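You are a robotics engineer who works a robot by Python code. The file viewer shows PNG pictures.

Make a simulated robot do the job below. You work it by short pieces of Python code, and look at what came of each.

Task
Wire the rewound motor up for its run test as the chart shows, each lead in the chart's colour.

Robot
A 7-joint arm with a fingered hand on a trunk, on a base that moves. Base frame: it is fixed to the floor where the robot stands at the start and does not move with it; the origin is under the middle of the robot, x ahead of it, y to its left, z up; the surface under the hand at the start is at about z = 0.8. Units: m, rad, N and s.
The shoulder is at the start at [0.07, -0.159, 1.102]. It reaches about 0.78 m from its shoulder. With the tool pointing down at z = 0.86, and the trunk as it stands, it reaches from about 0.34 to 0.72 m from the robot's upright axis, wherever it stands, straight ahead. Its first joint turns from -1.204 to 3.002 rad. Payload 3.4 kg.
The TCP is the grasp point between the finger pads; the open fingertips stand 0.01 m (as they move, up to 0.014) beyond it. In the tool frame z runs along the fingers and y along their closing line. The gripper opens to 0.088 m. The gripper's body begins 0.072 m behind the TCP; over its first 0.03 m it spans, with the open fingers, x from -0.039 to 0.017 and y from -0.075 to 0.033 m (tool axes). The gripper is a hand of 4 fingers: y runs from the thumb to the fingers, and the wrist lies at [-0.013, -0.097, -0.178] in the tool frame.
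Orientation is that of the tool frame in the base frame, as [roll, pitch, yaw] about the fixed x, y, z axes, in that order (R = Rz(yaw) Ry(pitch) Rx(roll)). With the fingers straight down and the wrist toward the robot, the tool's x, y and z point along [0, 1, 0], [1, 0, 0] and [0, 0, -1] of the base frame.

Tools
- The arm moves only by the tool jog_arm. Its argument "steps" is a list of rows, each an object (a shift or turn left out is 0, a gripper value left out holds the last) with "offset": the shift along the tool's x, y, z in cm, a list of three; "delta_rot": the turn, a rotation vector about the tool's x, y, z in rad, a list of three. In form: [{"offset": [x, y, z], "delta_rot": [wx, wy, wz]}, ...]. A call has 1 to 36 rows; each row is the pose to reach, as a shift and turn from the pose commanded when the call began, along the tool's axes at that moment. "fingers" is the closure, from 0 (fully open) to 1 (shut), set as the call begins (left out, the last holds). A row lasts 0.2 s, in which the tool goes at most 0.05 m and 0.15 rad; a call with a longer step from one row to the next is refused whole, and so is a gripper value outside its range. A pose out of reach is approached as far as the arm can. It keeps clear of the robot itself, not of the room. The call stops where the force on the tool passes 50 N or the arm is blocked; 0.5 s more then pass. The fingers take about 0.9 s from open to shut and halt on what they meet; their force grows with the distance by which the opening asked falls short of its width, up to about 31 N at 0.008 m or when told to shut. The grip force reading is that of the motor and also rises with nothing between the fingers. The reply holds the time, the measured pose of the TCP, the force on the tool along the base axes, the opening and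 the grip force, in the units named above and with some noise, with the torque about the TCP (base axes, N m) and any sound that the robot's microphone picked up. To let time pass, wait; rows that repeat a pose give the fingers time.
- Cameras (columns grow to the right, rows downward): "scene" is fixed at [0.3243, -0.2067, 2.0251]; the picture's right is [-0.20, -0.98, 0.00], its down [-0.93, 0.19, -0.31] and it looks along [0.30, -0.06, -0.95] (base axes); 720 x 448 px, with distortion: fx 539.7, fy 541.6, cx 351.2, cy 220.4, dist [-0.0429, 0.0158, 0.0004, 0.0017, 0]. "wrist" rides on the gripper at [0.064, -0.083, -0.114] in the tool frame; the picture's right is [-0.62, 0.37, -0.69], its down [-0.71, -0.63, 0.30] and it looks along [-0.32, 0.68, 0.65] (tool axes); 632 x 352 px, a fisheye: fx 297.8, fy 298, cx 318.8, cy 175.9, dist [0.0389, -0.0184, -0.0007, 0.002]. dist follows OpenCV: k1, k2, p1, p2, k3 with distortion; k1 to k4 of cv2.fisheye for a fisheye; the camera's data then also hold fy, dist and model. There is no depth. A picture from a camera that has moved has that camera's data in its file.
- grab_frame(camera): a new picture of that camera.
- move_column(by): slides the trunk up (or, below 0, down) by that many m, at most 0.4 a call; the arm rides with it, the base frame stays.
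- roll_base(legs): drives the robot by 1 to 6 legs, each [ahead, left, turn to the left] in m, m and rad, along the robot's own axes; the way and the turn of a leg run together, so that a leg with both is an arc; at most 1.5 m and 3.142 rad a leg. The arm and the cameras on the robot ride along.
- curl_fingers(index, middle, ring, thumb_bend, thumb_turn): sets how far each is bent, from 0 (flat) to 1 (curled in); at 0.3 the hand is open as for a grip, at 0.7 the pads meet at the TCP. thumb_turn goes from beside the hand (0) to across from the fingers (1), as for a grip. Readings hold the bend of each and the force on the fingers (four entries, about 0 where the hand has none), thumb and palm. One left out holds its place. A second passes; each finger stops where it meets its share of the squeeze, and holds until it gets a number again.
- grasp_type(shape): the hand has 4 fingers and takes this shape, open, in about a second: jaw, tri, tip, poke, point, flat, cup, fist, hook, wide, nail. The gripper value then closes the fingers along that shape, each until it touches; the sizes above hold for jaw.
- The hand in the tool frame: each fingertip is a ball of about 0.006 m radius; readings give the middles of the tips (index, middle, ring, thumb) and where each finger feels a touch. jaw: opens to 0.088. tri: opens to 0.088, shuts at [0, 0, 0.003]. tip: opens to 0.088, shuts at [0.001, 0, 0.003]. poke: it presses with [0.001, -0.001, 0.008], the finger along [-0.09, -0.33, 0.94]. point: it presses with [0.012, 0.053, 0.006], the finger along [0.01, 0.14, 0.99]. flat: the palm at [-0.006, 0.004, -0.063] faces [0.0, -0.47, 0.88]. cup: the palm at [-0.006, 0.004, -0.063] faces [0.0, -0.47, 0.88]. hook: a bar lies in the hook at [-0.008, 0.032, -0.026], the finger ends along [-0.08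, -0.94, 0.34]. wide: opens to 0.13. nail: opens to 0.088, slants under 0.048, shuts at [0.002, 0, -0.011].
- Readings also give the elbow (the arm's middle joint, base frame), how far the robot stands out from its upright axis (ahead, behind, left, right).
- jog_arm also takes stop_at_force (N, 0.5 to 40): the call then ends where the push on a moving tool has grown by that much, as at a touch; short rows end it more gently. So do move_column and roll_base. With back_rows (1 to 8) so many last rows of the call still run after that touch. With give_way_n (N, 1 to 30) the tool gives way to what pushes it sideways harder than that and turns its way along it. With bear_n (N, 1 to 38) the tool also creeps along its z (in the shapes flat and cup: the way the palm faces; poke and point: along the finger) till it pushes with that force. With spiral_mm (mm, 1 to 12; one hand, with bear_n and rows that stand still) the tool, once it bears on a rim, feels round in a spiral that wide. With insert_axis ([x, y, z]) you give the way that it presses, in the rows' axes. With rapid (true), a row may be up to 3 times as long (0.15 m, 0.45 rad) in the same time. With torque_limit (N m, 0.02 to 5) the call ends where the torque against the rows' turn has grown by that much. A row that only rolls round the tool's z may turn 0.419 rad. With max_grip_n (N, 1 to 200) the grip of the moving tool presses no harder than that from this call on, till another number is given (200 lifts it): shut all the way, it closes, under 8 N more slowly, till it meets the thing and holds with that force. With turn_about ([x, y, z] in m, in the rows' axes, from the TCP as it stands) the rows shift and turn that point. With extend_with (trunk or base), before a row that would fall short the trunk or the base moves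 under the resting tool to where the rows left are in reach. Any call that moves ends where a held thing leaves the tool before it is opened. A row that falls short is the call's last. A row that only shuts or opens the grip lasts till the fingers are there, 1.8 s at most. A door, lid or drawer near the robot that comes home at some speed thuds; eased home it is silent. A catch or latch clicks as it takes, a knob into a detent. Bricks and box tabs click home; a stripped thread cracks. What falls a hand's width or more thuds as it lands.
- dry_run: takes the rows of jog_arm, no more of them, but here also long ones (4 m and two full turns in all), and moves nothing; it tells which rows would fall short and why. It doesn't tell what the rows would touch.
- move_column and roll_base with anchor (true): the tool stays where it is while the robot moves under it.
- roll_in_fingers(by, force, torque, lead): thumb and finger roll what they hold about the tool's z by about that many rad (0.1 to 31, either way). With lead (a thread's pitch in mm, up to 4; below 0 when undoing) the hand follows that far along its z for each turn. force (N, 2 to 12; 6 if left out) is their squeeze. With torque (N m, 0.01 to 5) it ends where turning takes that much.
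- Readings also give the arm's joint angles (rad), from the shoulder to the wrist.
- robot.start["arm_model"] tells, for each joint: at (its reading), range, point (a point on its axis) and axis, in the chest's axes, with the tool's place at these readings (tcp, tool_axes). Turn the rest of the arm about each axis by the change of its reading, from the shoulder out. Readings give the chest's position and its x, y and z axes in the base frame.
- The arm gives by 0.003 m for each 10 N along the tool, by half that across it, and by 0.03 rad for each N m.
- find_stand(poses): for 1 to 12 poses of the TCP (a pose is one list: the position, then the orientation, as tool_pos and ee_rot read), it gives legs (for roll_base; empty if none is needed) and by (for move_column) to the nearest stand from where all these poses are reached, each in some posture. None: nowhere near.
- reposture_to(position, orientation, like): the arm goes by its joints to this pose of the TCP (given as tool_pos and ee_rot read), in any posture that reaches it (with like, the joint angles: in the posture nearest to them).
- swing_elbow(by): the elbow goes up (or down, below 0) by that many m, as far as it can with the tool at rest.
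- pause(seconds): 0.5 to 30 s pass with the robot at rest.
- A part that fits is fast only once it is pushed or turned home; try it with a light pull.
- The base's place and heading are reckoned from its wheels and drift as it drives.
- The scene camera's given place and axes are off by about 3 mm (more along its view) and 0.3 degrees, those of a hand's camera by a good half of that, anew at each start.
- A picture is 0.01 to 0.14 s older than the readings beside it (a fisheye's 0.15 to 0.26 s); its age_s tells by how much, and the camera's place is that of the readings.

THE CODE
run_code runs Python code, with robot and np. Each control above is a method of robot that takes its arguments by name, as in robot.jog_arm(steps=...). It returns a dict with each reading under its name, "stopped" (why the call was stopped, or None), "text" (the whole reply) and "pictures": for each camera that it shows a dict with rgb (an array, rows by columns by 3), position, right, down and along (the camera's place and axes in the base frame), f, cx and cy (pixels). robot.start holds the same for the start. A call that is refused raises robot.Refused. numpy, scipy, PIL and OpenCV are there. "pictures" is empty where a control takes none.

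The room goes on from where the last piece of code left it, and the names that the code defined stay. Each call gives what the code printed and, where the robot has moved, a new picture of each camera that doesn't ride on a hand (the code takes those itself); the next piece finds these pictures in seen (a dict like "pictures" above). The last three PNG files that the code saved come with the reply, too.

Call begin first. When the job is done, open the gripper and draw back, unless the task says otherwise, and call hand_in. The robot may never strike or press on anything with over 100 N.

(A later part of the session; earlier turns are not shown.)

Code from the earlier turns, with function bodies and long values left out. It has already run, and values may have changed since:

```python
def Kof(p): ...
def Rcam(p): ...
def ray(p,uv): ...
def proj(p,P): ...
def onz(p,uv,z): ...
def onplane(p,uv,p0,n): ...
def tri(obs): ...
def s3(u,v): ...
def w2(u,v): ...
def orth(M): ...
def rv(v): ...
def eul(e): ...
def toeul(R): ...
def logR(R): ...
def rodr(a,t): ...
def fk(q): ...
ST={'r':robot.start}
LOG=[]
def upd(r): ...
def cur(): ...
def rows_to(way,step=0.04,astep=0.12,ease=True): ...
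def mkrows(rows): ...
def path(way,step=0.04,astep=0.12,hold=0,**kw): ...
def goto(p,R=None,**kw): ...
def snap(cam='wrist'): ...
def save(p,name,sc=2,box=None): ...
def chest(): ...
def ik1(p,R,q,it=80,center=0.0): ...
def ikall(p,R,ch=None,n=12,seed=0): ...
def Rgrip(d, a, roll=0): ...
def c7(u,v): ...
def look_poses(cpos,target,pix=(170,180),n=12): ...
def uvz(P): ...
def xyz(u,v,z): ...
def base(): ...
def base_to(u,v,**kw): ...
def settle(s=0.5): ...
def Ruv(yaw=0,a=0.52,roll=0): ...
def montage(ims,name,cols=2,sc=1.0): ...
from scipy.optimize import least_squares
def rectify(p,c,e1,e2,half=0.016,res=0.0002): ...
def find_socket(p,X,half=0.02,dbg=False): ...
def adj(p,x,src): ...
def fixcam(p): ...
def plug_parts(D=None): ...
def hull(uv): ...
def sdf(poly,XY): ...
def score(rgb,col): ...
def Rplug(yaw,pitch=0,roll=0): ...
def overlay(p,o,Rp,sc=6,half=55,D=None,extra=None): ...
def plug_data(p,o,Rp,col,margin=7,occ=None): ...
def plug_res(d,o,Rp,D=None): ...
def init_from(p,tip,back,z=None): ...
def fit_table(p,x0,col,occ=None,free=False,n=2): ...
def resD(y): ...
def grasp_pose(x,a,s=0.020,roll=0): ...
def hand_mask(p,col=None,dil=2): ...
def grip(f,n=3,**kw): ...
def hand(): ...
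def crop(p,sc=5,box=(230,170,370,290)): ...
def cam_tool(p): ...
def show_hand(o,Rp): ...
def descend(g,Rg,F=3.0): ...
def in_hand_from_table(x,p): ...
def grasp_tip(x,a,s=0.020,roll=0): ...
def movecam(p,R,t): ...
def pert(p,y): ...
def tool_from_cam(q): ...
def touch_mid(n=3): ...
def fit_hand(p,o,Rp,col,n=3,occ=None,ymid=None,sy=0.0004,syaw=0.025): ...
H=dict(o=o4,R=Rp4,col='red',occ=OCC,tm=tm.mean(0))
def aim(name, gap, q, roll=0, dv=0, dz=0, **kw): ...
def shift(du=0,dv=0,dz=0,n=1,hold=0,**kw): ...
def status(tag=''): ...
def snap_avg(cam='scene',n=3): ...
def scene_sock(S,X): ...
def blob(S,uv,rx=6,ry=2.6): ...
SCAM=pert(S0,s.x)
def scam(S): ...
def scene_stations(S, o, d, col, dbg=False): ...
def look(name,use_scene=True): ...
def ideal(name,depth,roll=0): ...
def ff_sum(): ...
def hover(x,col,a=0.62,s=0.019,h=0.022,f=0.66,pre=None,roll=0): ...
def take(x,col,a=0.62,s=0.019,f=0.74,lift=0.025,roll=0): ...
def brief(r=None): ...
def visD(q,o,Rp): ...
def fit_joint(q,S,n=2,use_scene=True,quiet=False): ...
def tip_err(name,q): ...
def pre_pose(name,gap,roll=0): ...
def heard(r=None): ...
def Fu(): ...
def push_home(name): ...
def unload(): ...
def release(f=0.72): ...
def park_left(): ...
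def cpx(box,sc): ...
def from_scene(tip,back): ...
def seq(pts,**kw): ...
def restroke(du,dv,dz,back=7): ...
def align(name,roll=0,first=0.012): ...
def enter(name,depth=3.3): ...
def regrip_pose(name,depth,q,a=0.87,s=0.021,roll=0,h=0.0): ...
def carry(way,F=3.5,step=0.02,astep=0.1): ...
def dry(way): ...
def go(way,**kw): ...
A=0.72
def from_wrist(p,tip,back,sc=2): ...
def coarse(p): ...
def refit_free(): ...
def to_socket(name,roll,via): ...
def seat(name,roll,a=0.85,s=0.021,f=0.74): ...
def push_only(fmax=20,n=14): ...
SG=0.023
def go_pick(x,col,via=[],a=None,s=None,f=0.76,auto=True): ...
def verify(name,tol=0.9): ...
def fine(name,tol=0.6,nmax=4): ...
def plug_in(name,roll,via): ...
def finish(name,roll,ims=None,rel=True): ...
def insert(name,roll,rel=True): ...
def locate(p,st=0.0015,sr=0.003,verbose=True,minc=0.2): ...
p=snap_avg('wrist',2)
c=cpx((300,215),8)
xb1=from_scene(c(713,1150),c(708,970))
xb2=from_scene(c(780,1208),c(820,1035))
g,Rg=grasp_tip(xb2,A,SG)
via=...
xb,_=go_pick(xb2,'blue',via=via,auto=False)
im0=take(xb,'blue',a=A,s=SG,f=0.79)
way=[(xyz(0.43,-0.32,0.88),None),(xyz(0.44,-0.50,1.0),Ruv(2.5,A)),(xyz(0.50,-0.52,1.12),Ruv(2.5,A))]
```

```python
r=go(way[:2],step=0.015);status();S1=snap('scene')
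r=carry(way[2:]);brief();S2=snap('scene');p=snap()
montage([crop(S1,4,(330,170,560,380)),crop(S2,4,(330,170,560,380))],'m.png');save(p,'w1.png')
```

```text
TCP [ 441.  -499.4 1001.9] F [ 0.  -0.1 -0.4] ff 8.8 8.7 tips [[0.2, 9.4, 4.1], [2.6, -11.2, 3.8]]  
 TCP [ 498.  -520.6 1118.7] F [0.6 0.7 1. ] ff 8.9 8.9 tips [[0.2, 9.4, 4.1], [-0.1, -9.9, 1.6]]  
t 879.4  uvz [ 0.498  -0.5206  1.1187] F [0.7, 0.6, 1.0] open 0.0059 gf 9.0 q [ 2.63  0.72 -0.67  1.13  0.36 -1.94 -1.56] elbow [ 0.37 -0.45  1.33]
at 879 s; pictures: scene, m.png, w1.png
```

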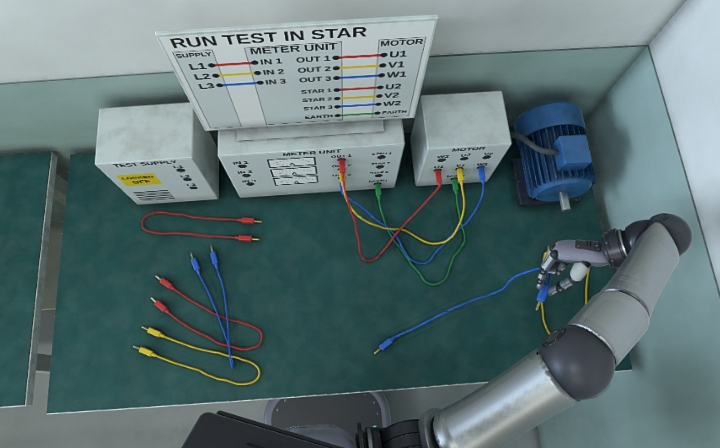

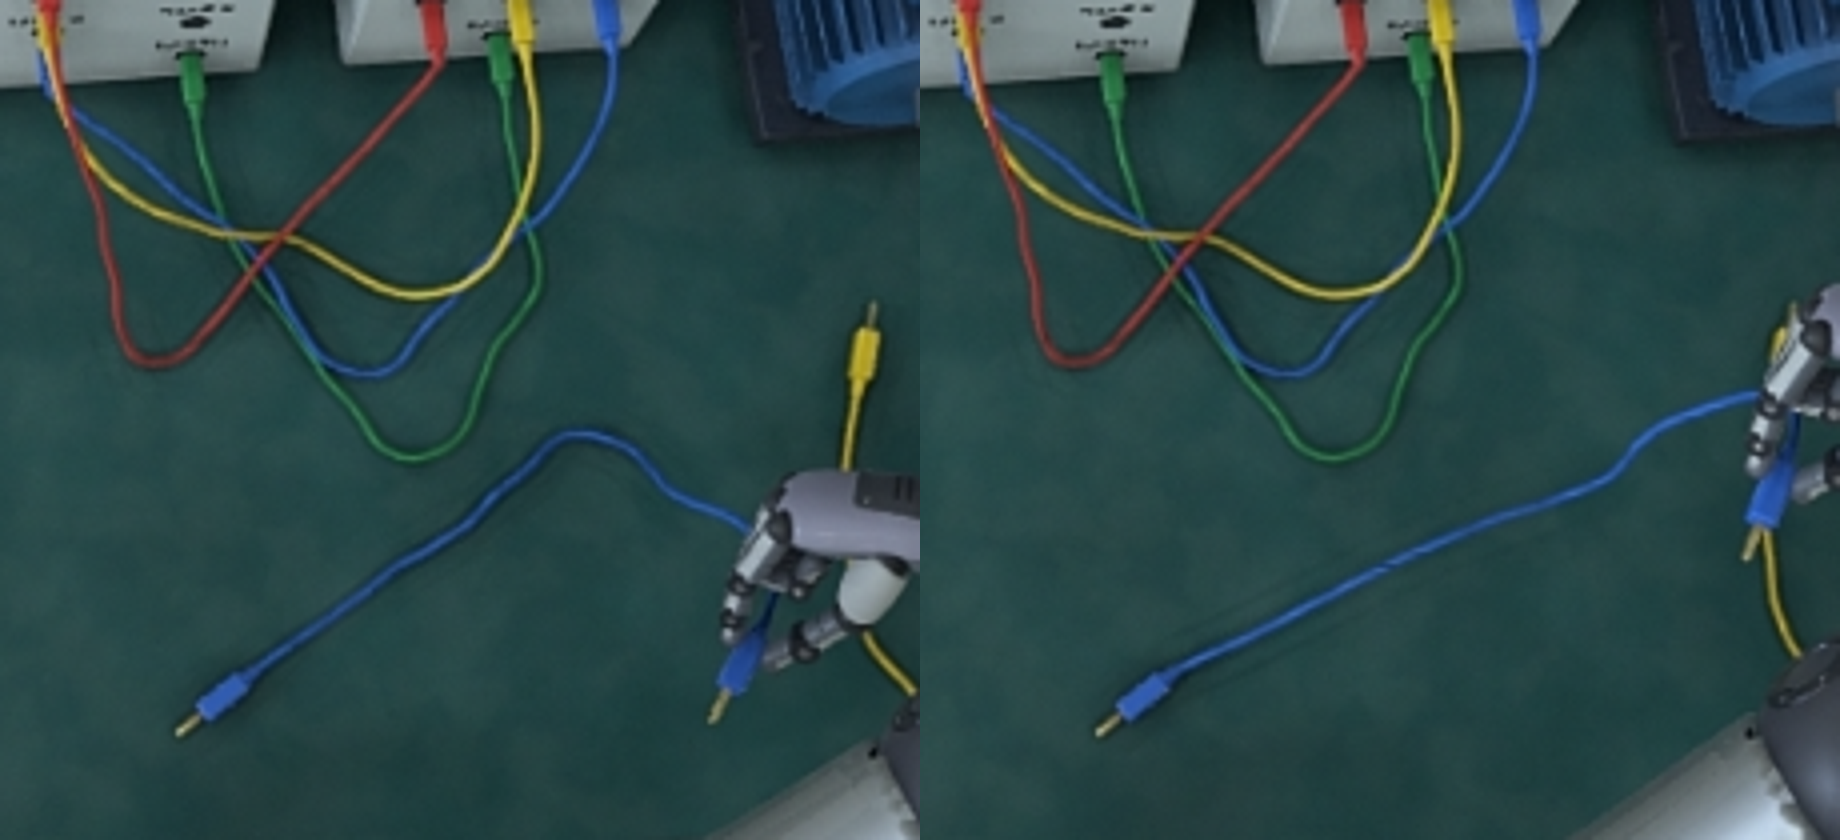

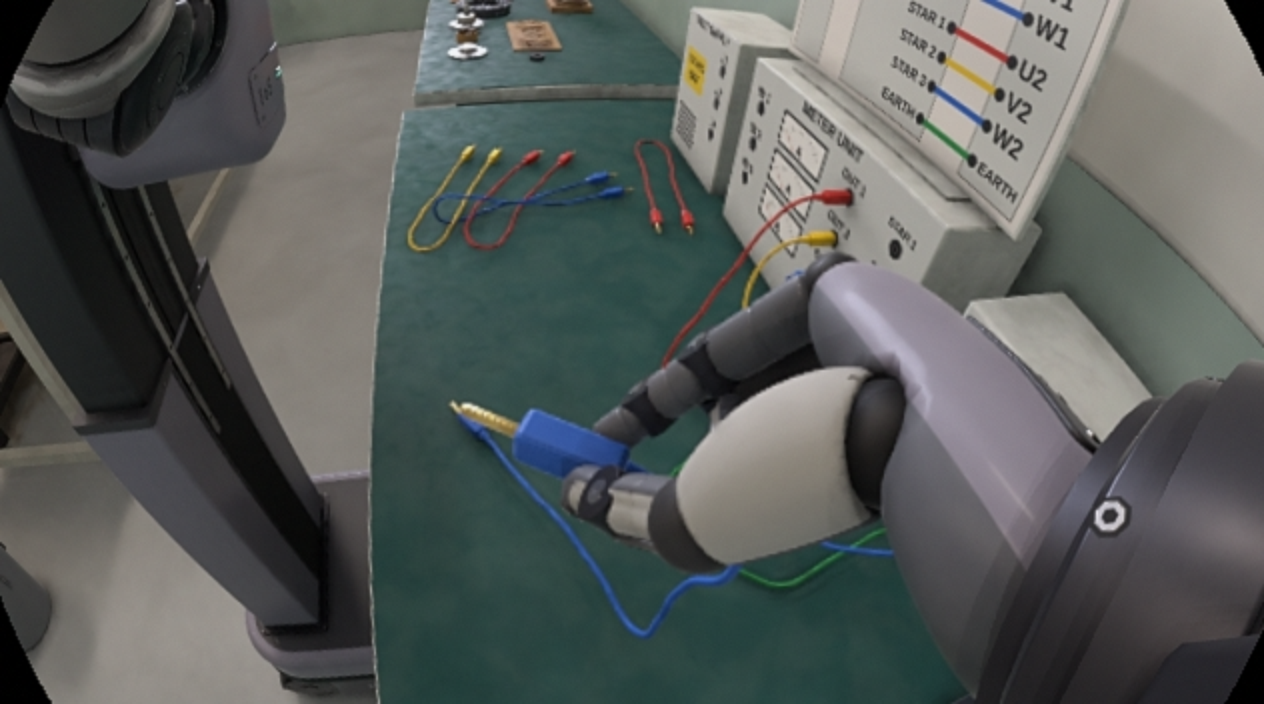

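```python
def fit_joint(q,S,n=2,use_scene=True,quiet=False):
    p=cam_tool(q); tt,Rt=tool_from_cam(q); o,Rp=H['o'],H['R']; st=[]
    for it in range(n):
        D,gap=visD(q,o,Rp)
        d=plug_data(p,o,Rp,H['col'],occ=H['occ'])
        if gap<0.021:
            a=proj(p,o+min(gap-0.004,0.014)*Rp[:,0]);b=proj(p,o); t=(a-b)/max(np.linalg.norm(a-b),1e-6)
            d['near']&=((d['XY']-a)@t<0)
        if use_scene: nrm,st=scene_stations(S,tt+Rt@o,Rt@Rp[:,0],H['col'])
        good=[s for s,thr in zip(st,(7,20)) if s[2]>thr and abs(s[3])<2.5 and s[0]<gap-0.002]
        if gap>0.0245: good=[s for s in good if s[0]<0]     # lower plugs lie behind the pin in the scene view
        def f(y):
            oo,RR=o+y[:3],Rp@rv(y[3:]); r=plug_res(d,oo,RR)*0.7
            k=(H['tm']-oo)@RR[:,0]
            pr=[RR[1,0]/(0.05 if len(good)==2 else 0.025),RR[1,2]/0.05,((oo+k*RR[:,0])[1]-H['tm'][1])/0.0005]
            for s in good: pr.append((proj(SCAM,tt+Rt@(oo+s[0]*RR[:,0]))@nrm-s[1])/(0.12 if gap<0.0245 else 0.3))
            return np.r_[r,np.repeat(pr,64)/8]
        s=least_squares(f,np.zeros(6),x_scale=[.001]*3+[.05]*3,loss='soft_l1',f_scale=0.3)
        o,Rp=o+s.x[:3],Rp@rv(s.x[3:])
    H['o'],H['R']=o,Rp;H['nst']=len(good)
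    if not quiet: print('  scene',[(round(s[2]),float(round(s[3],2))) for s in st],'used',len(good),end=' ');show_hand(o,Rp)
via=[(xyz(0.62,-0.42,1.05),Ruv(1.7,A)),(xyz(0.68,-0.41,1.03),Ruv(0.8,A))]
P,R=pre_pose('W2',0.05,-0.1);print(dry(via+[(P,R)]))
sn=plug_in('W2',-0.1,via)
```

```text
would fall short: row 3 (row 3: joint 5 at its end (1 is at the shoulder); short by 0.048 m and 0.436 rad; another posture of the arm reaches the last pose; with extend_with the robot looks for a place from which the rows are in reach)
would fall short: row 3 (row 3: the arm would meet the robot's body; short by 0.043 m and 0.436 rad; another posture of the arm reaches the last pose; with extend_with the robot looks for a place from which the rows are in reach)
Traceback (most recent call last):
  File "code90", line 25, in <module>
    sn=plug_in('W2',-0.1,via)
  File "code83", line 3, in plug_in
    ims=to_socket(name,roll,via);montage(ims,'a.png')
  File "code71", line 18, in to_socket
    go(via+[(P+[0,0,0.01],R)],step=0.02,astep=0.08);status()
    ~~^^^^^^^^^^^^^^^^^^^^^^^^^^^^^^^^^^^^^^^^^^^^^
  File "code65", line 9, in go
    if not t.startswith('every row'): print(t); raise RuntimeError('not in reach')
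                                                ^^^^^^^^^^^^^^^^^^^^^^^^^^^^^^^^^^
RuntimeError: not in reach
at 879 s; pictures: scene
```

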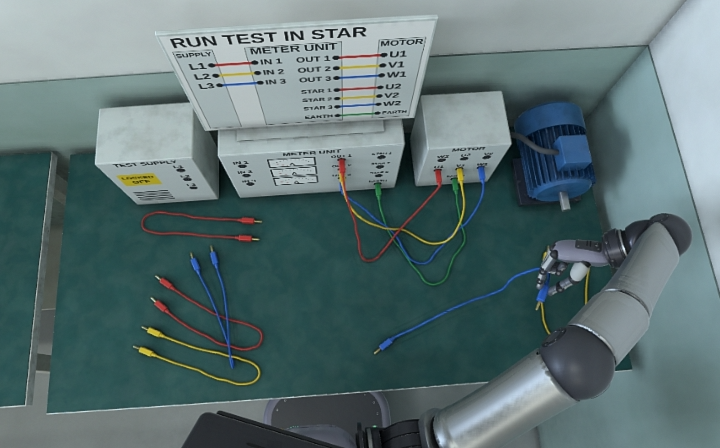

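```python
P,R=pre_pose('W2',0.05,-0.1)
cands=[[(xyz(0.58,-0.29,0.98),Ruv(2.4,A)),(xyz(0.69,-0.28,1.04),Ruv(1.6,0.6)),(xyz(0.69,-0.28,1.04),Ruv(0.8,0.5)),(xyz(0.68,-0.33,1.02),Ruv(0,0.6))],
[(xyz(0.58,-0.29,0.98),Ruv(2.4,A)),(xyz(0.66,-0.25,0.98),Ruv(1.6,0.7)),(xyz(0.68,-0.25,0.99),Ruv(0.8,0.7)),(xyz(0.68,-0.33,1.0),Ruv(0,0.7))],
[(xyz(0.58,-0.33,0.98),Ruv(2.4,A)),(xyz(0.68,-0.33,0.98),Ruv(1.6,0.9)),(xyz(0.70,-0.33,0.99),Ruv(0.8,0.9)),(xyz(0.70,-0.36,1.0),Ruv(0,0.7))]]
for via in cands:
    t=dry(via+[(P,R)]);print(t[:170])
```

```text
every row is in reach
every row is in reach
every row is in reach
at 879 s; pictures: scene
```

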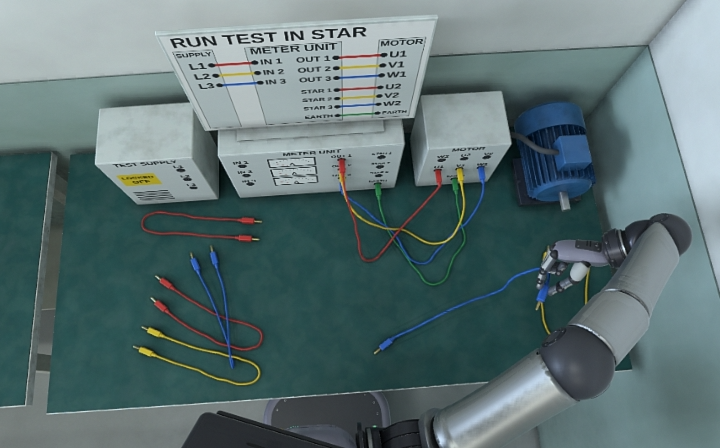

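```python
sn=plug_in('W2',-0.1,cands[2])
```

```text
TCP [ 701.5 -334.8  995. ] F [ 0.9 -0.6 -0.4] ff 8.6 8.7 tips [[2.3, 7.9, 3.2], [1.1, -11.3, 3.6]]  
coarse 1.98 [-5.  0.]
in hand: face [18.1  0.  20.4] tip [33.2 -0.1 30.2] tilt 32.9 yaw -0.5 roll 0.4
would fall short: row 1 (row 1: the arm would meet the robot's body; short by 0.095 m and 0.646 rad; another posture of the arm reaches the last pose; with extend_with the robot looks for a place from which the rows are in reach)
Traceback (most recent call last):
  File "code92", line 2, in <module>
    sn=plug_in('W2',-0.1,cands[2])
  File "code83", line 3, in plug_in
    ims=to_socket(name,roll,via);montage(ims,'a.png')
  File "code71", line 20, in to_socket
    P,R=pre_pose(name,0.03,roll); go([(P,R)],step=0.015,astep=0.08);brief()
                                  ~~^^^^^^^^^^^^^^^^^^^^^^^^^^^^^^^
  File "code65", line 9, in go
    if not t.startswith('every row'): print(t); raise RuntimeError('not in reach')
                                                ^^^^^^^^^^^^^^^^^^^^^^^^^^^^^^^^^^
RuntimeError: not in reach
at 889 s; pictures: scene
```

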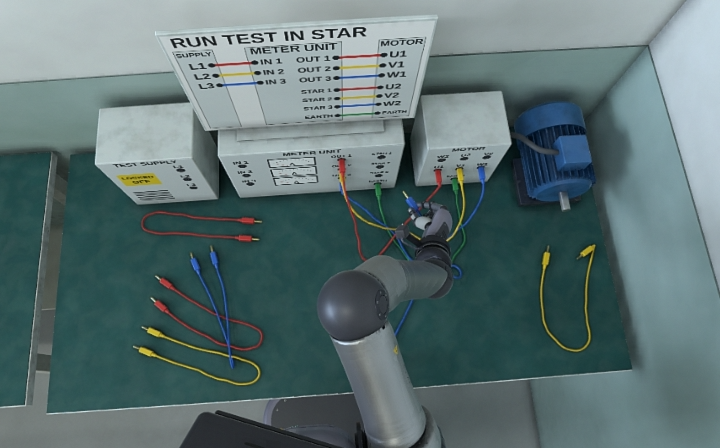

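```python
brief();print(LOG[-3]['joint angles']);t,R=cur();print(np.round(toeul(R),2))
print(dry([(xyz(0.62,-0.36,1.05),R)]))
for m,q,el in sorted(ikall(xyz(0.62,-0.36,1.05),R,n=16),key=lambda x:-x[0])[:8]: print('  ',round(m,2),np.round(q,2),np.round(uvz(el),2))
for m,q,el in sorted(ikall(xyz(0.62,-0.38,1.05),Ruv(0.2,0.6),n=16),key=lambda x:-x[0])[:8]: print('  B',round(m,2),np.round(q,2),np.round(uvz(el),2))
```

```text
t 888.8  uvz [ 0.7016 -0.3349  0.995 ] F [0.1, -0.1, -0.5] open 0.006 gf 9.1 q [ 2.37 -0.32 -0.44  2.24  2.87 -0.82 -1.36] elbow [ 0.45 -0.18  1.34]
[2.466, 0.056, -0.304, 2.225, 2.859, -0.805, -1.791]
[-3.12 -0.84  0.42]
would fall short: row 1 (row 1: joint 4 at its end (1 is at the shoulder); short by 0.009 m and 0.0 rad; the last pose is in reach with the trunk moved by -0.1 m; with extend_with the robot looks for a place from which the rows are in reach)
  B 0.07 [ 2.07  1.46  1.13  2.44 -2.34 -1.66  2.51] [ 0.3  -0.53  1.19]
  B 0.07 [ 1.96  1.46  1.24  2.44 -2.35 -1.67  2.5 ] [ 0.3  -0.53  1.19]
  B 0.07 [ 2.87 -0.14 -0.26  2.44 -2.41 -0.36 -2.49] [ 0.35 -0.23  1.43]
  B 0.07 [ 1.98  1.46  1.23  2.44  0.8   1.67 -0.64] [ 0.3  -0.53  1.19]
  B 0.07 [ 2.    1.46  1.21  2.44  0.8   1.67 -0.64] [ 0.3  -0.53  1.19]
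  B 0.07 [ 1.96  1.46  1.24  2.44  0.8   1.67 -0.64] [ 0.3  -0.53  1.19]
  B 0.07 [ 2.01  1.46  1.19  2.44  0.8   1.67 -0.64] [ 0.3  -0.53  1.19]
  B 0.07 [ 1.92  1.46  1.28  2.44  0.79  1.67 -0.65] [ 0.3  -0.53  1.18]
at 889 s; pictures: scene
```

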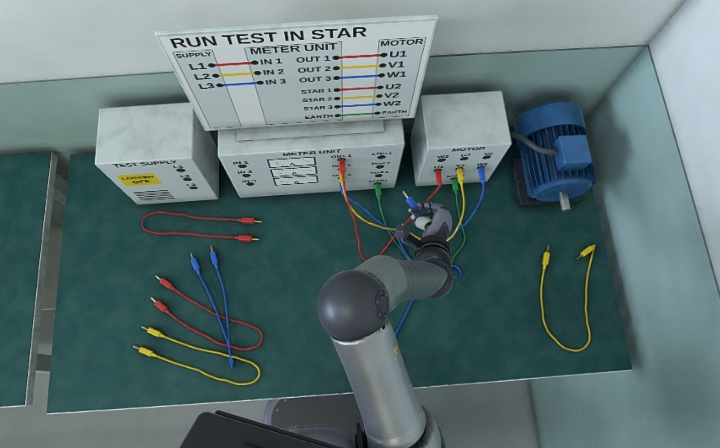

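```python
KEY=np.array([[0,0,0],[0.035,0,0.03],[0.075,-0.1,-0.13],[-0.013,-0.097,-0.178],[-0.03,0.04,-0.05]])
def world_fk(q):
    c,Rc=chest(); pp,RR,P,_=fk(q); return c+Rc@pp,Rc@RR,c+Rc@P[3]
def jpath(qa,qb,n=8,show=True):
    for s in np.linspace(0,1,n+1):
        t,R,el=world_fk(qa+(qb-qa)*s); K=uvz(t+KEY@R.T)
        if show: print(round(s,2),'tcp',np.round(K[0],2),'pin',np.round(K[1],2),'cam',np.round(K[2],2),'wrist',np.round(K[3],2),'elbow',np.round(uvz(el),2))
def ik_near(P,R,q0):
    c,Rc=chest(); q,e=ik1(Rc.T@(P-c),Rc.T@R,q0); return q,e
qa=np.array(ST['r']['joint angles'])
qb,e=ik_near(xyz(0.68,-0.40,1.03),Ruv(0.1,0.6),[2.3,0.8,0.5,2.15,0.9,1.4,-0.3]);print(np.round(qb,2),e)
jpath(qa,qb)
```

```text
[ 2.53  1.05  0.45  2.17  0.94  1.36 -0.36] 1.5233214145275944e-06
0.0 tcp [ 0.7  -0.33  1.  ] pin [ 0.74 -0.31  1.  ] cam [ 0.61 -0.28  1.14] wrist [ 0.53 -0.33  1.1 ] elbow [ 0.45 -0.18  1.35]
0.12 tcp [ 0.66 -0.31  0.93] pin [ 0.7  -0.29  0.93] cam [ 0.62 -0.28  1.11] wrist [ 0.53 -0.33  1.09] elbow [ 0.46 -0.22  1.36]
0.25 tcp [ 0.62 -0.29  0.9 ] pin [ 0.65 -0.26  0.89] cam [ 0.62 -0.27  1.08] wrist [ 0.53 -0.32  1.08] elbow [ 0.46 -0.27  1.36]
0.38 tcp [ 0.58 -0.27  0.89] pin [ 0.62 -0.24  0.87] cam [ 0.62 -0.26  1.06] wrist [ 0.53 -0.31  1.08] elbow [ 0.45 -0.31  1.36]
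0.5 tcp [ 0.57 -0.27  0.89] pin [ 0.6  -0.24  0.87] cam [ 0.62 -0.25  1.06] wrist [ 0.54 -0.3   1.09] elbow [ 0.44 -0.36  1.35]
0.62 tcp [ 0.58 -0.28  0.9 ] pin [ 0.61 -0.26  0.88] cam [ 0.63 -0.24  1.07] wrist [ 0.55 -0.3   1.1 ] elbow [ 0.42 -0.4   1.34]
0.75 tcp [ 0.61 -0.31  0.92] pin [ 0.64 -0.29  0.9 ] cam [ 0.64 -0.25  1.09] wrist [ 0.55 -0.29  1.12] elbow [ 0.4  -0.43  1.33]
0.88 tcp [ 0.65 -0.35  0.97] pin [ 0.69 -0.33  0.95] cam [ 0.65 -0.27  1.13] wrist [ 0.56 -0.3   1.14] elbow [ 0.38 -0.47  1.31]
1.0 tcp [ 0.68 -0.4   1.03] pin [ 0.73 -0.4   1.03] cam [ 0.66 -0.3   1.18] wrist [ 0.56 -0.31  1.17] elbow [ 0.35 -0.49  1.28]
at 889 s; pictures: none, as the robot has not moved
```

```python
import inspect
print(brief())
print(H)
```

```text
t 888.8  uvz [ 0.7016 -0.3349  0.995 ] F [0.1, -0.1, -0.5] open 0.006 gf 9.1 q [ 2.37 -0.32 -0.44  2.24  2.87 -0.82 -1.36] elbow [ 0.45 -0.18  1.34]
None
{'o': array([0.0181, 0.    , 0.0204]), 'R': array([[ 0.8396, -0.0037,  0.5432],
       [-0.0086, -0.9999,  0.0066],
       [ 0.5431, -0.0102, -0.8396]]), 'col': 'blue', 'occ': array([[ True,  True,  True, ...,  True,  True,  True],
       [ True,  True,  True, ...,  True,  True,  True],
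       [ True,  True,  True, ...,  True,  True,  True],
       ...,
       [ True,  True,  True, ...,  True,  True,  True],
       [ True,  True,  True, ...,  True,  True,  True],
       [ True,  True,  True, ...,  True,  True,  True]], shape=(352, 632)), 'tm': array([0.0011, 0.0003, 0.0029]), 'err': array([4.0668, 0.2878, 2.0921]), 'nst': 2, 'ang': array([-0.0524, -0.0785])}
at 889 s; pictures: none, as the robot has not moved
```

```python
S=snap('scene');save(S,'s.png',2.5)
save(snap(),'w.png',2)
```

```text
at 889 s; pictures: s.png, w.png
```

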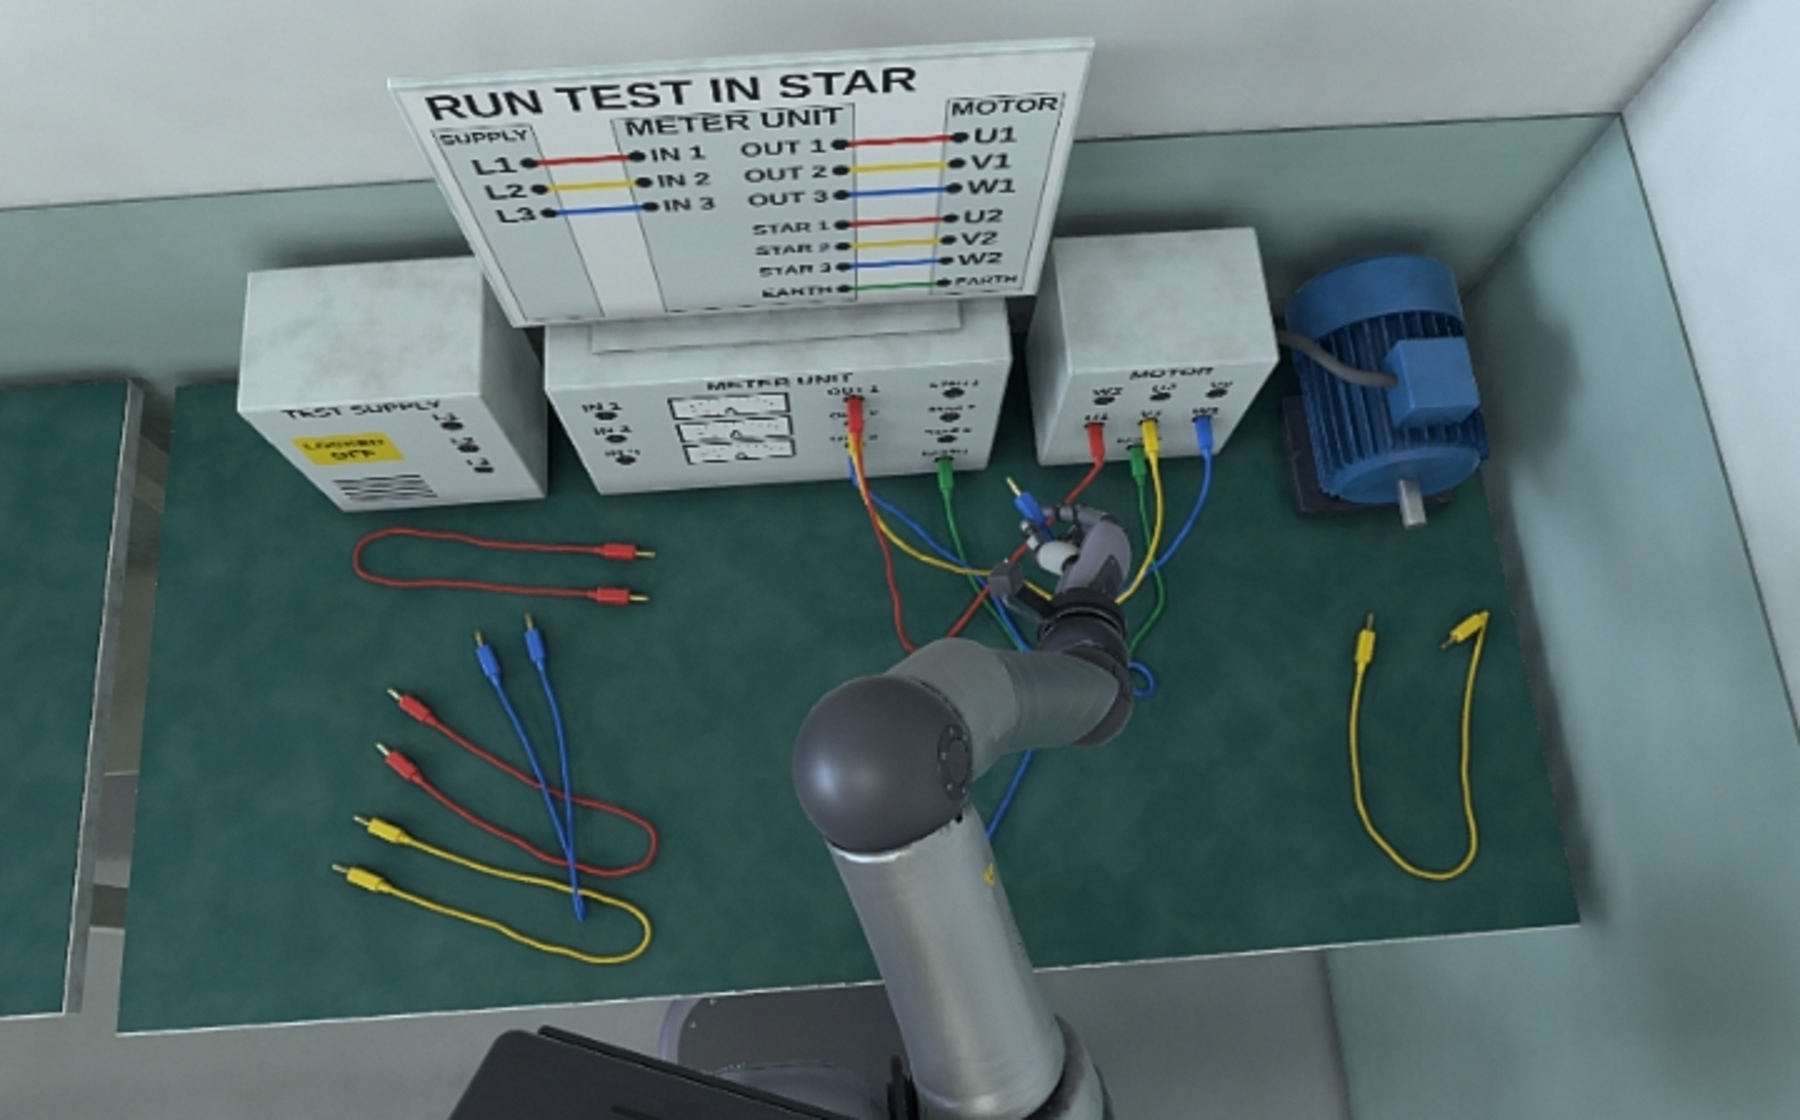

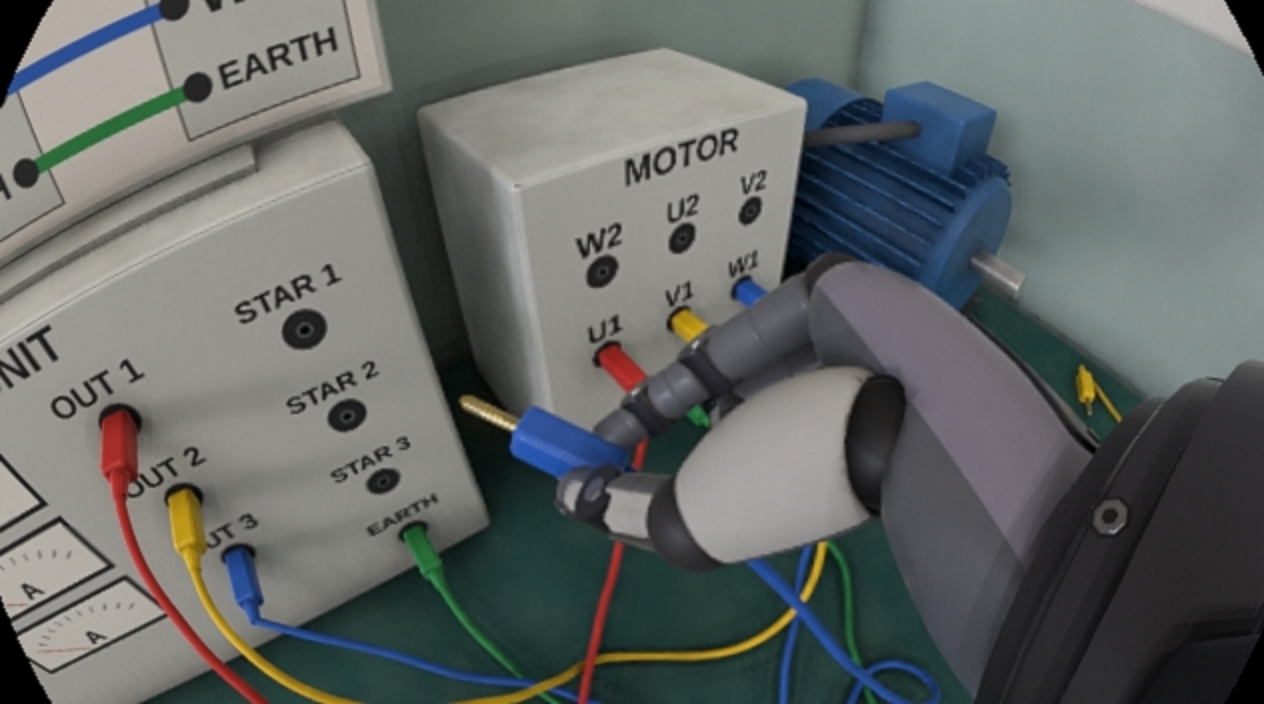

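```python
qa=np.array(ST['r']['joint angles']); qb=np.array([2.53,1.05,0.45,2.17,0.94,1.36,-0.36])
P=xyz(0.68,-0.40,1.03);R=Ruv(0.1,0.6)
qb,e=ik_near(P,R,qb);print(np.round(qb,2),e)
jpath(qa,qb,10)
```

```text
[ 2.53  1.05  0.45  2.17  0.94  1.36 -0.36] 9.070246081615327e-06
0.0 tcp [ 0.7  -0.33  1.  ] pin [ 0.74 -0.31  1.  ] cam [ 0.61 -0.28  1.14] wrist [ 0.53 -0.33  1.1 ] elbow [ 0.45 -0.18  1.35]
0.1 tcp [ 0.67 -0.32  0.94] pin [ 0.71 -0.29  0.94] cam [ 0.62 -0.28  1.11] wrist [ 0.53 -0.33  1.09] elbow [ 0.46 -0.22  1.35]
0.2 tcp [ 0.63 -0.3   0.91] pin [ 0.67 -0.27  0.9 ] cam [ 0.62 -0.28  1.09] wrist [ 0.53 -0.32  1.08] elbow [ 0.46 -0.25  1.36]
0.3 tcp [ 0.6  -0.28  0.89] pin [ 0.64 -0.25  0.88] cam [ 0.62 -0.27  1.07] wrist [ 0.53 -0.32  1.08] elbow [ 0.45 -0.29  1.36]
0.4 tcp [ 0.58 -0.27  0.89] pin [ 0.61 -0.24  0.87] cam [ 0.62 -0.26  1.06] wrist [ 0.54 -0.31  1.08] elbow [ 0.45 -0.32  1.36]
0.5 tcp [ 0.57 -0.27  0.89] pin [ 0.6  -0.24  0.87] cam [ 0.62 -0.25  1.06] wrist [ 0.54 -0.3   1.09] elbow [ 0.44 -0.36  1.35]
0.6 tcp [ 0.58 -0.28  0.9 ] pin [ 0.61 -0.25  0.87] cam [ 0.63 -0.24  1.07] wrist [ 0.55 -0.3   1.1 ] elbow [ 0.42 -0.39  1.35]
0.7 tcp [ 0.6  -0.3   0.91] pin [ 0.63 -0.27  0.89] cam [ 0.63 -0.25  1.08] wrist [ 0.55 -0.29  1.11] elbow [ 0.41 -0.42  1.33]
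0.8 tcp [ 0.63 -0.32  0.94] pin [ 0.66 -0.3   0.92] cam [ 0.64 -0.26  1.11] wrist [ 0.56 -0.3   1.13] elbow [ 0.39 -0.45  1.32]
0.9 tcp [ 0.66 -0.36  0.98] pin [ 0.7  -0.34  0.96] cam [ 0.65 -0.27  1.14] wrist [ 0.56 -0.3   1.15] elbow [ 0.37 -0.47  1.3 ]
1.0 tcp [ 0.68 -0.4   1.03] pin [ 0.73 -0.4   1.03] cam [ 0.66 -0.3   1.18] wrist [ 0.56 -0.31  1.17] elbow [ 0.35 -0.49  1.28]
at 889 s; pictures: none, as the robot has not moved
```

```python
def repost(q):
    t,Rr,_=world_fk(q)
    r=upd(robot.reposture_to(position=[float(a) for a in t],orientation=[float(a) for a in toeul(Rr)],like=[float(a) for a in q]))
    brief();return r
try:
    r=upd(robot.reposture_to(position=[float(a) for a in P],orientation=[float(a) for a in toeul(R)],like=[float(a) for a in qb]))
    brief();print(r['text'][:400])
except robot.Refused as e:
    print('refused',e)
hand()
save(snap(),'w.png',2)
```

```text
refused it found no way there; nothing moved
open 0.006 gf 9.1 ff [8.6, 0.0, 0.0, 0.0, 8.6, 0.0] tips [[2.3, 7.9, 3.2], [-6.2, -2.2, -49.6], [1.1, -11.3, 3.6]] touch [[0.0007, 0.0059, 0.003], None, None, [0.001, -0.0066, 0.0034]] F [-0.17, -0.2, -0.21]
at 889 s; pictures: scene, w.png
```

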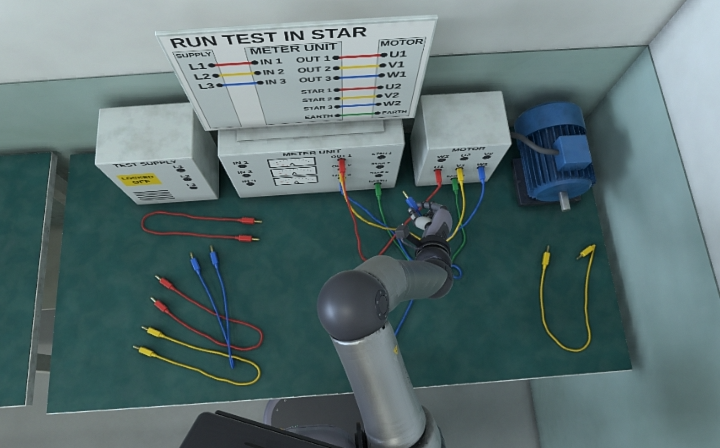

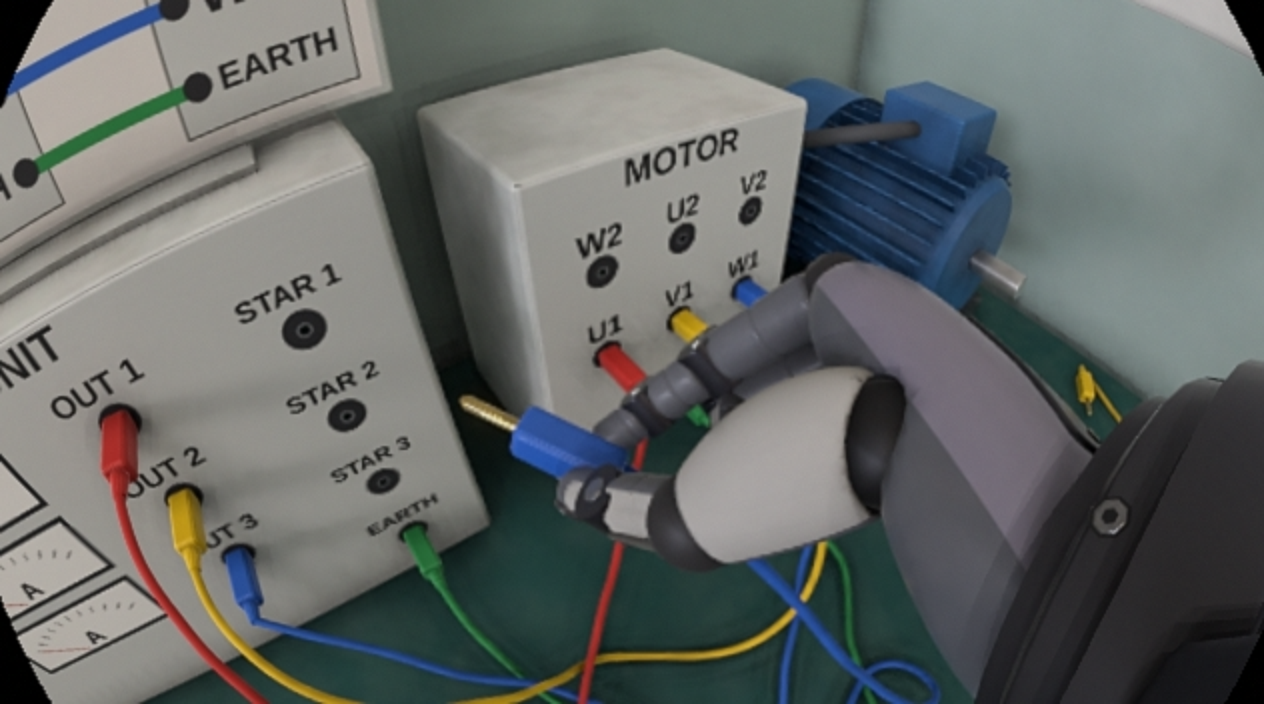

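```python
qm=qa+(qb-qa)*0.6
t,Rr,_=world_fk(qm); qm2,e=ik_near(t+xyz(0.04,0,0.05),Rr,qm); print(np.round(qm,2),np.round(qm2,2),e)
jpath(qa,qm2,5);jpath(qm2,qb,4)
```

```text
[ 2.46  0.5   0.1   2.2   1.71  0.49 -0.76] [ 2.54  0.55  0.19  2.07  2.    0.67 -1.06] 5.034471981295517e-06
0.0 tcp [ 0.7  -0.33  1.  ] pin [ 0.74 -0.31  1.  ] cam [ 0.61 -0.28  1.14] wrist [ 0.53 -0.33  1.1 ] elbow [ 0.45 -0.18  1.35]
0.2 tcp [ 0.67 -0.31  0.94] pin [ 0.71 -0.29  0.94] cam [ 0.63 -0.28  1.11] wrist [ 0.54 -0.32  1.1 ] elbow [ 0.45 -0.23  1.36]
0.4 tcp [ 0.64 -0.29  0.92] pin [ 0.68 -0.27  0.91] cam [ 0.64 -0.27  1.09] wrist [ 0.55 -0.31  1.09] elbow [ 0.45 -0.27  1.37]
0.6 tcp [ 0.62 -0.27  0.91] pin [ 0.66 -0.24  0.9 ] cam [ 0.65 -0.26  1.09] wrist [ 0.56 -0.3   1.1 ] elbow [ 0.44 -0.31  1.37]
0.8 tcp [ 0.61 -0.27  0.92] pin [ 0.64 -0.24  0.9 ] cam [ 0.66 -0.24  1.1 ] wrist [ 0.57 -0.3   1.12] elbow [ 0.43 -0.36  1.36]
1.0 tcp [ 0.62 -0.28  0.95] pin [ 0.65 -0.25  0.92] cam [ 0.67 -0.24  1.12] wrist [ 0.59 -0.3   1.15] elbow [ 0.41 -0.4   1.36]
0.0 tcp [ 0.62 -0.28  0.95] pin [ 0.65 -0.25  0.92] cam [ 0.67 -0.24  1.12] wrist [ 0.59 -0.3   1.15] elbow [ 0.41 -0.4   1.36]
0.25 tcp [ 0.62 -0.3   0.95] pin [ 0.65 -0.28  0.93] cam [ 0.66 -0.25  1.12] wrist [ 0.58 -0.3   1.15] elbow [ 0.4  -0.43  1.34]
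0.5 tcp [ 0.63 -0.33  0.96] pin [ 0.67 -0.31  0.94] cam [ 0.66 -0.26  1.13] wrist [ 0.57 -0.3   1.15] elbow [ 0.38 -0.45  1.32]
0.75 tcp [ 0.66 -0.36  0.99] pin [ 0.7  -0.35  0.97] cam [ 0.66 -0.28  1.15] wrist [ 0.57 -0.31  1.16] elbow [ 0.37 -0.47  1.3 ]
1.0 tcp [ 0.68 -0.4   1.03] pin [ 0.73 -0.4   1.03] cam [ 0.66 -0.3   1.18] wrist [ 0.56 -0.31  1.17] elbow [ 0.35 -0.49  1.28]
at 889 s; pictures: none, as the robot has not moved
```

```python
try:
    repost(qm2)
    repost(qb)
except robot.Refused as e:
    print('refused',e)
hand()
p=refit_free()
save(p,'w.png',2)
```

```text
refused it found no way there; nothing moved
open 0.006 gf 9.1 ff [8.6, 0.0, 0.0, 0.0, 8.6, 0.0] tips [[2.3, 7.9, 3.2], [-6.2, -2.2, -49.6], [1.1, -11.3, 3.6]] touch [[0.0007, 0.0059, 0.003], None, None, [0.001, -0.0066, 0.0034]] F [-0.17, -0.2, -0.21]
coarse 2.0 [0. 0.]
in hand: face [18.2  0.  20.4] tip [33.3 -0.2 30.1] tilt 32.8 yaw -0.6 roll 0.4
at 889 s; pictures: scene, w.png
```

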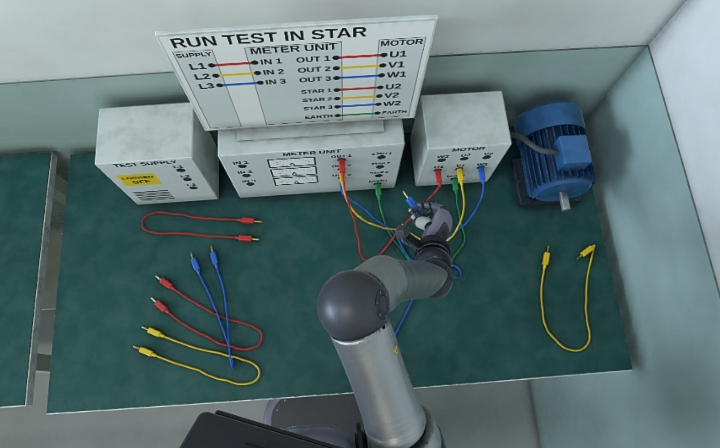

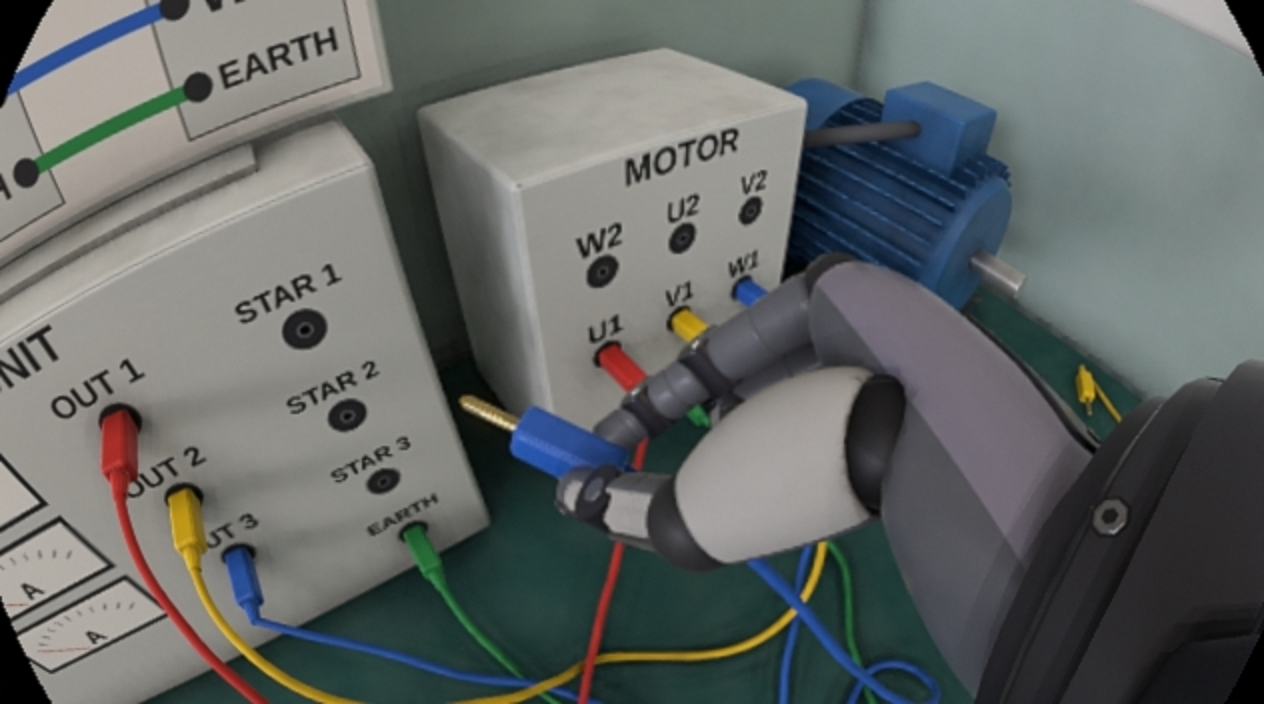

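```python
for s in [0.6,0.45,0.3,0.15]:
    try:
        repost(qa+(qb-qa)*s); print('ok',s); break
    except robot.Refused as e:
        print(s,'refused',e)
```

```text
0.6 refused it found no way there; nothing moved
0.45 refused it found no way there; nothing moved
t 890.9  uvz [ 0.6002 -0.279   0.8942] F [0.3, 0.4, 0.1] open 0.0056 gf 9.4 q [ 2.42  0.09 -0.17  2.23  2.3  -0.17 -1.07] elbow [ 0.45 -0.29  1.36]
ok 0.3
at 891 s; pictures: scene
```

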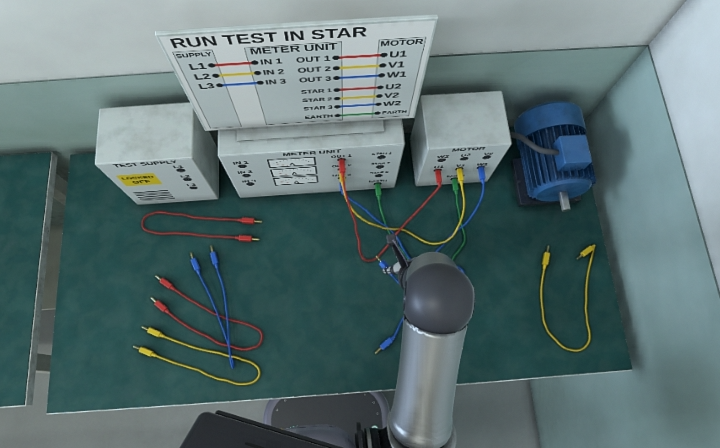

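```python
for rep in range(4):
    q0=np.array(ST['r']['joint angles'])
    if np.abs(q0-qb).max()<0.1: break
    for s in [1.0,0.7,0.5,0.35,0.2]:
        try:
            repost(q0+(qb-q0)*s); print('ok',s); break
        except robot.Refused as e:
            print(s,'refused',e)
    else: break
hand()
p=refit_free()
save(p,'w.png',2)
```

```text
1.0 refused it found no way there; nothing moved
0.7 refused it found no way there; nothing moved
0.5 refused it found no way there; nothing moved
t 892.3  uvz [ 0.5682 -0.2709  0.8916] F [-0.2, 0.7, 0.2] open 0.0056 gf 8.9 q [ 2.46  0.42  0.05  2.21  1.82  0.36 -0.82] elbow [ 0.43 -0.37  1.35]
ok 0.35
t 894.5  uvz [ 0.6813 -0.4027  1.0318] F [-0.9, -1.1, -0.5] open 0.0053 gf 8.6 q [ 2.55  1.03  0.43  2.17  0.96  1.34 -0.35] elbow [ 0.35 -0.49  1.29]
ok 1.0
open 0.0053 gf 8.6 ff [10.7, 0.0, 0.0, 0.1, 10.7, 0.0] tips [[2.3, 7.9, 3.2], [-6.2, -2.2, -49.6], [1.0, -11.2, 2.5]] touch [[0.0012, 0.0048, 0.0027], None, None, [0.0009, -0.0065, 0.0024]] F [-0.9, -1.1, -0.5]
coarse 2.0 [0. 0.]
in hand: face [18.   0.6 21.3] tip [33.1  0.8 31.2] tilt 33.5 yaw 0.6 roll -0.4
at 895 s; pictures: scene, w.png
```

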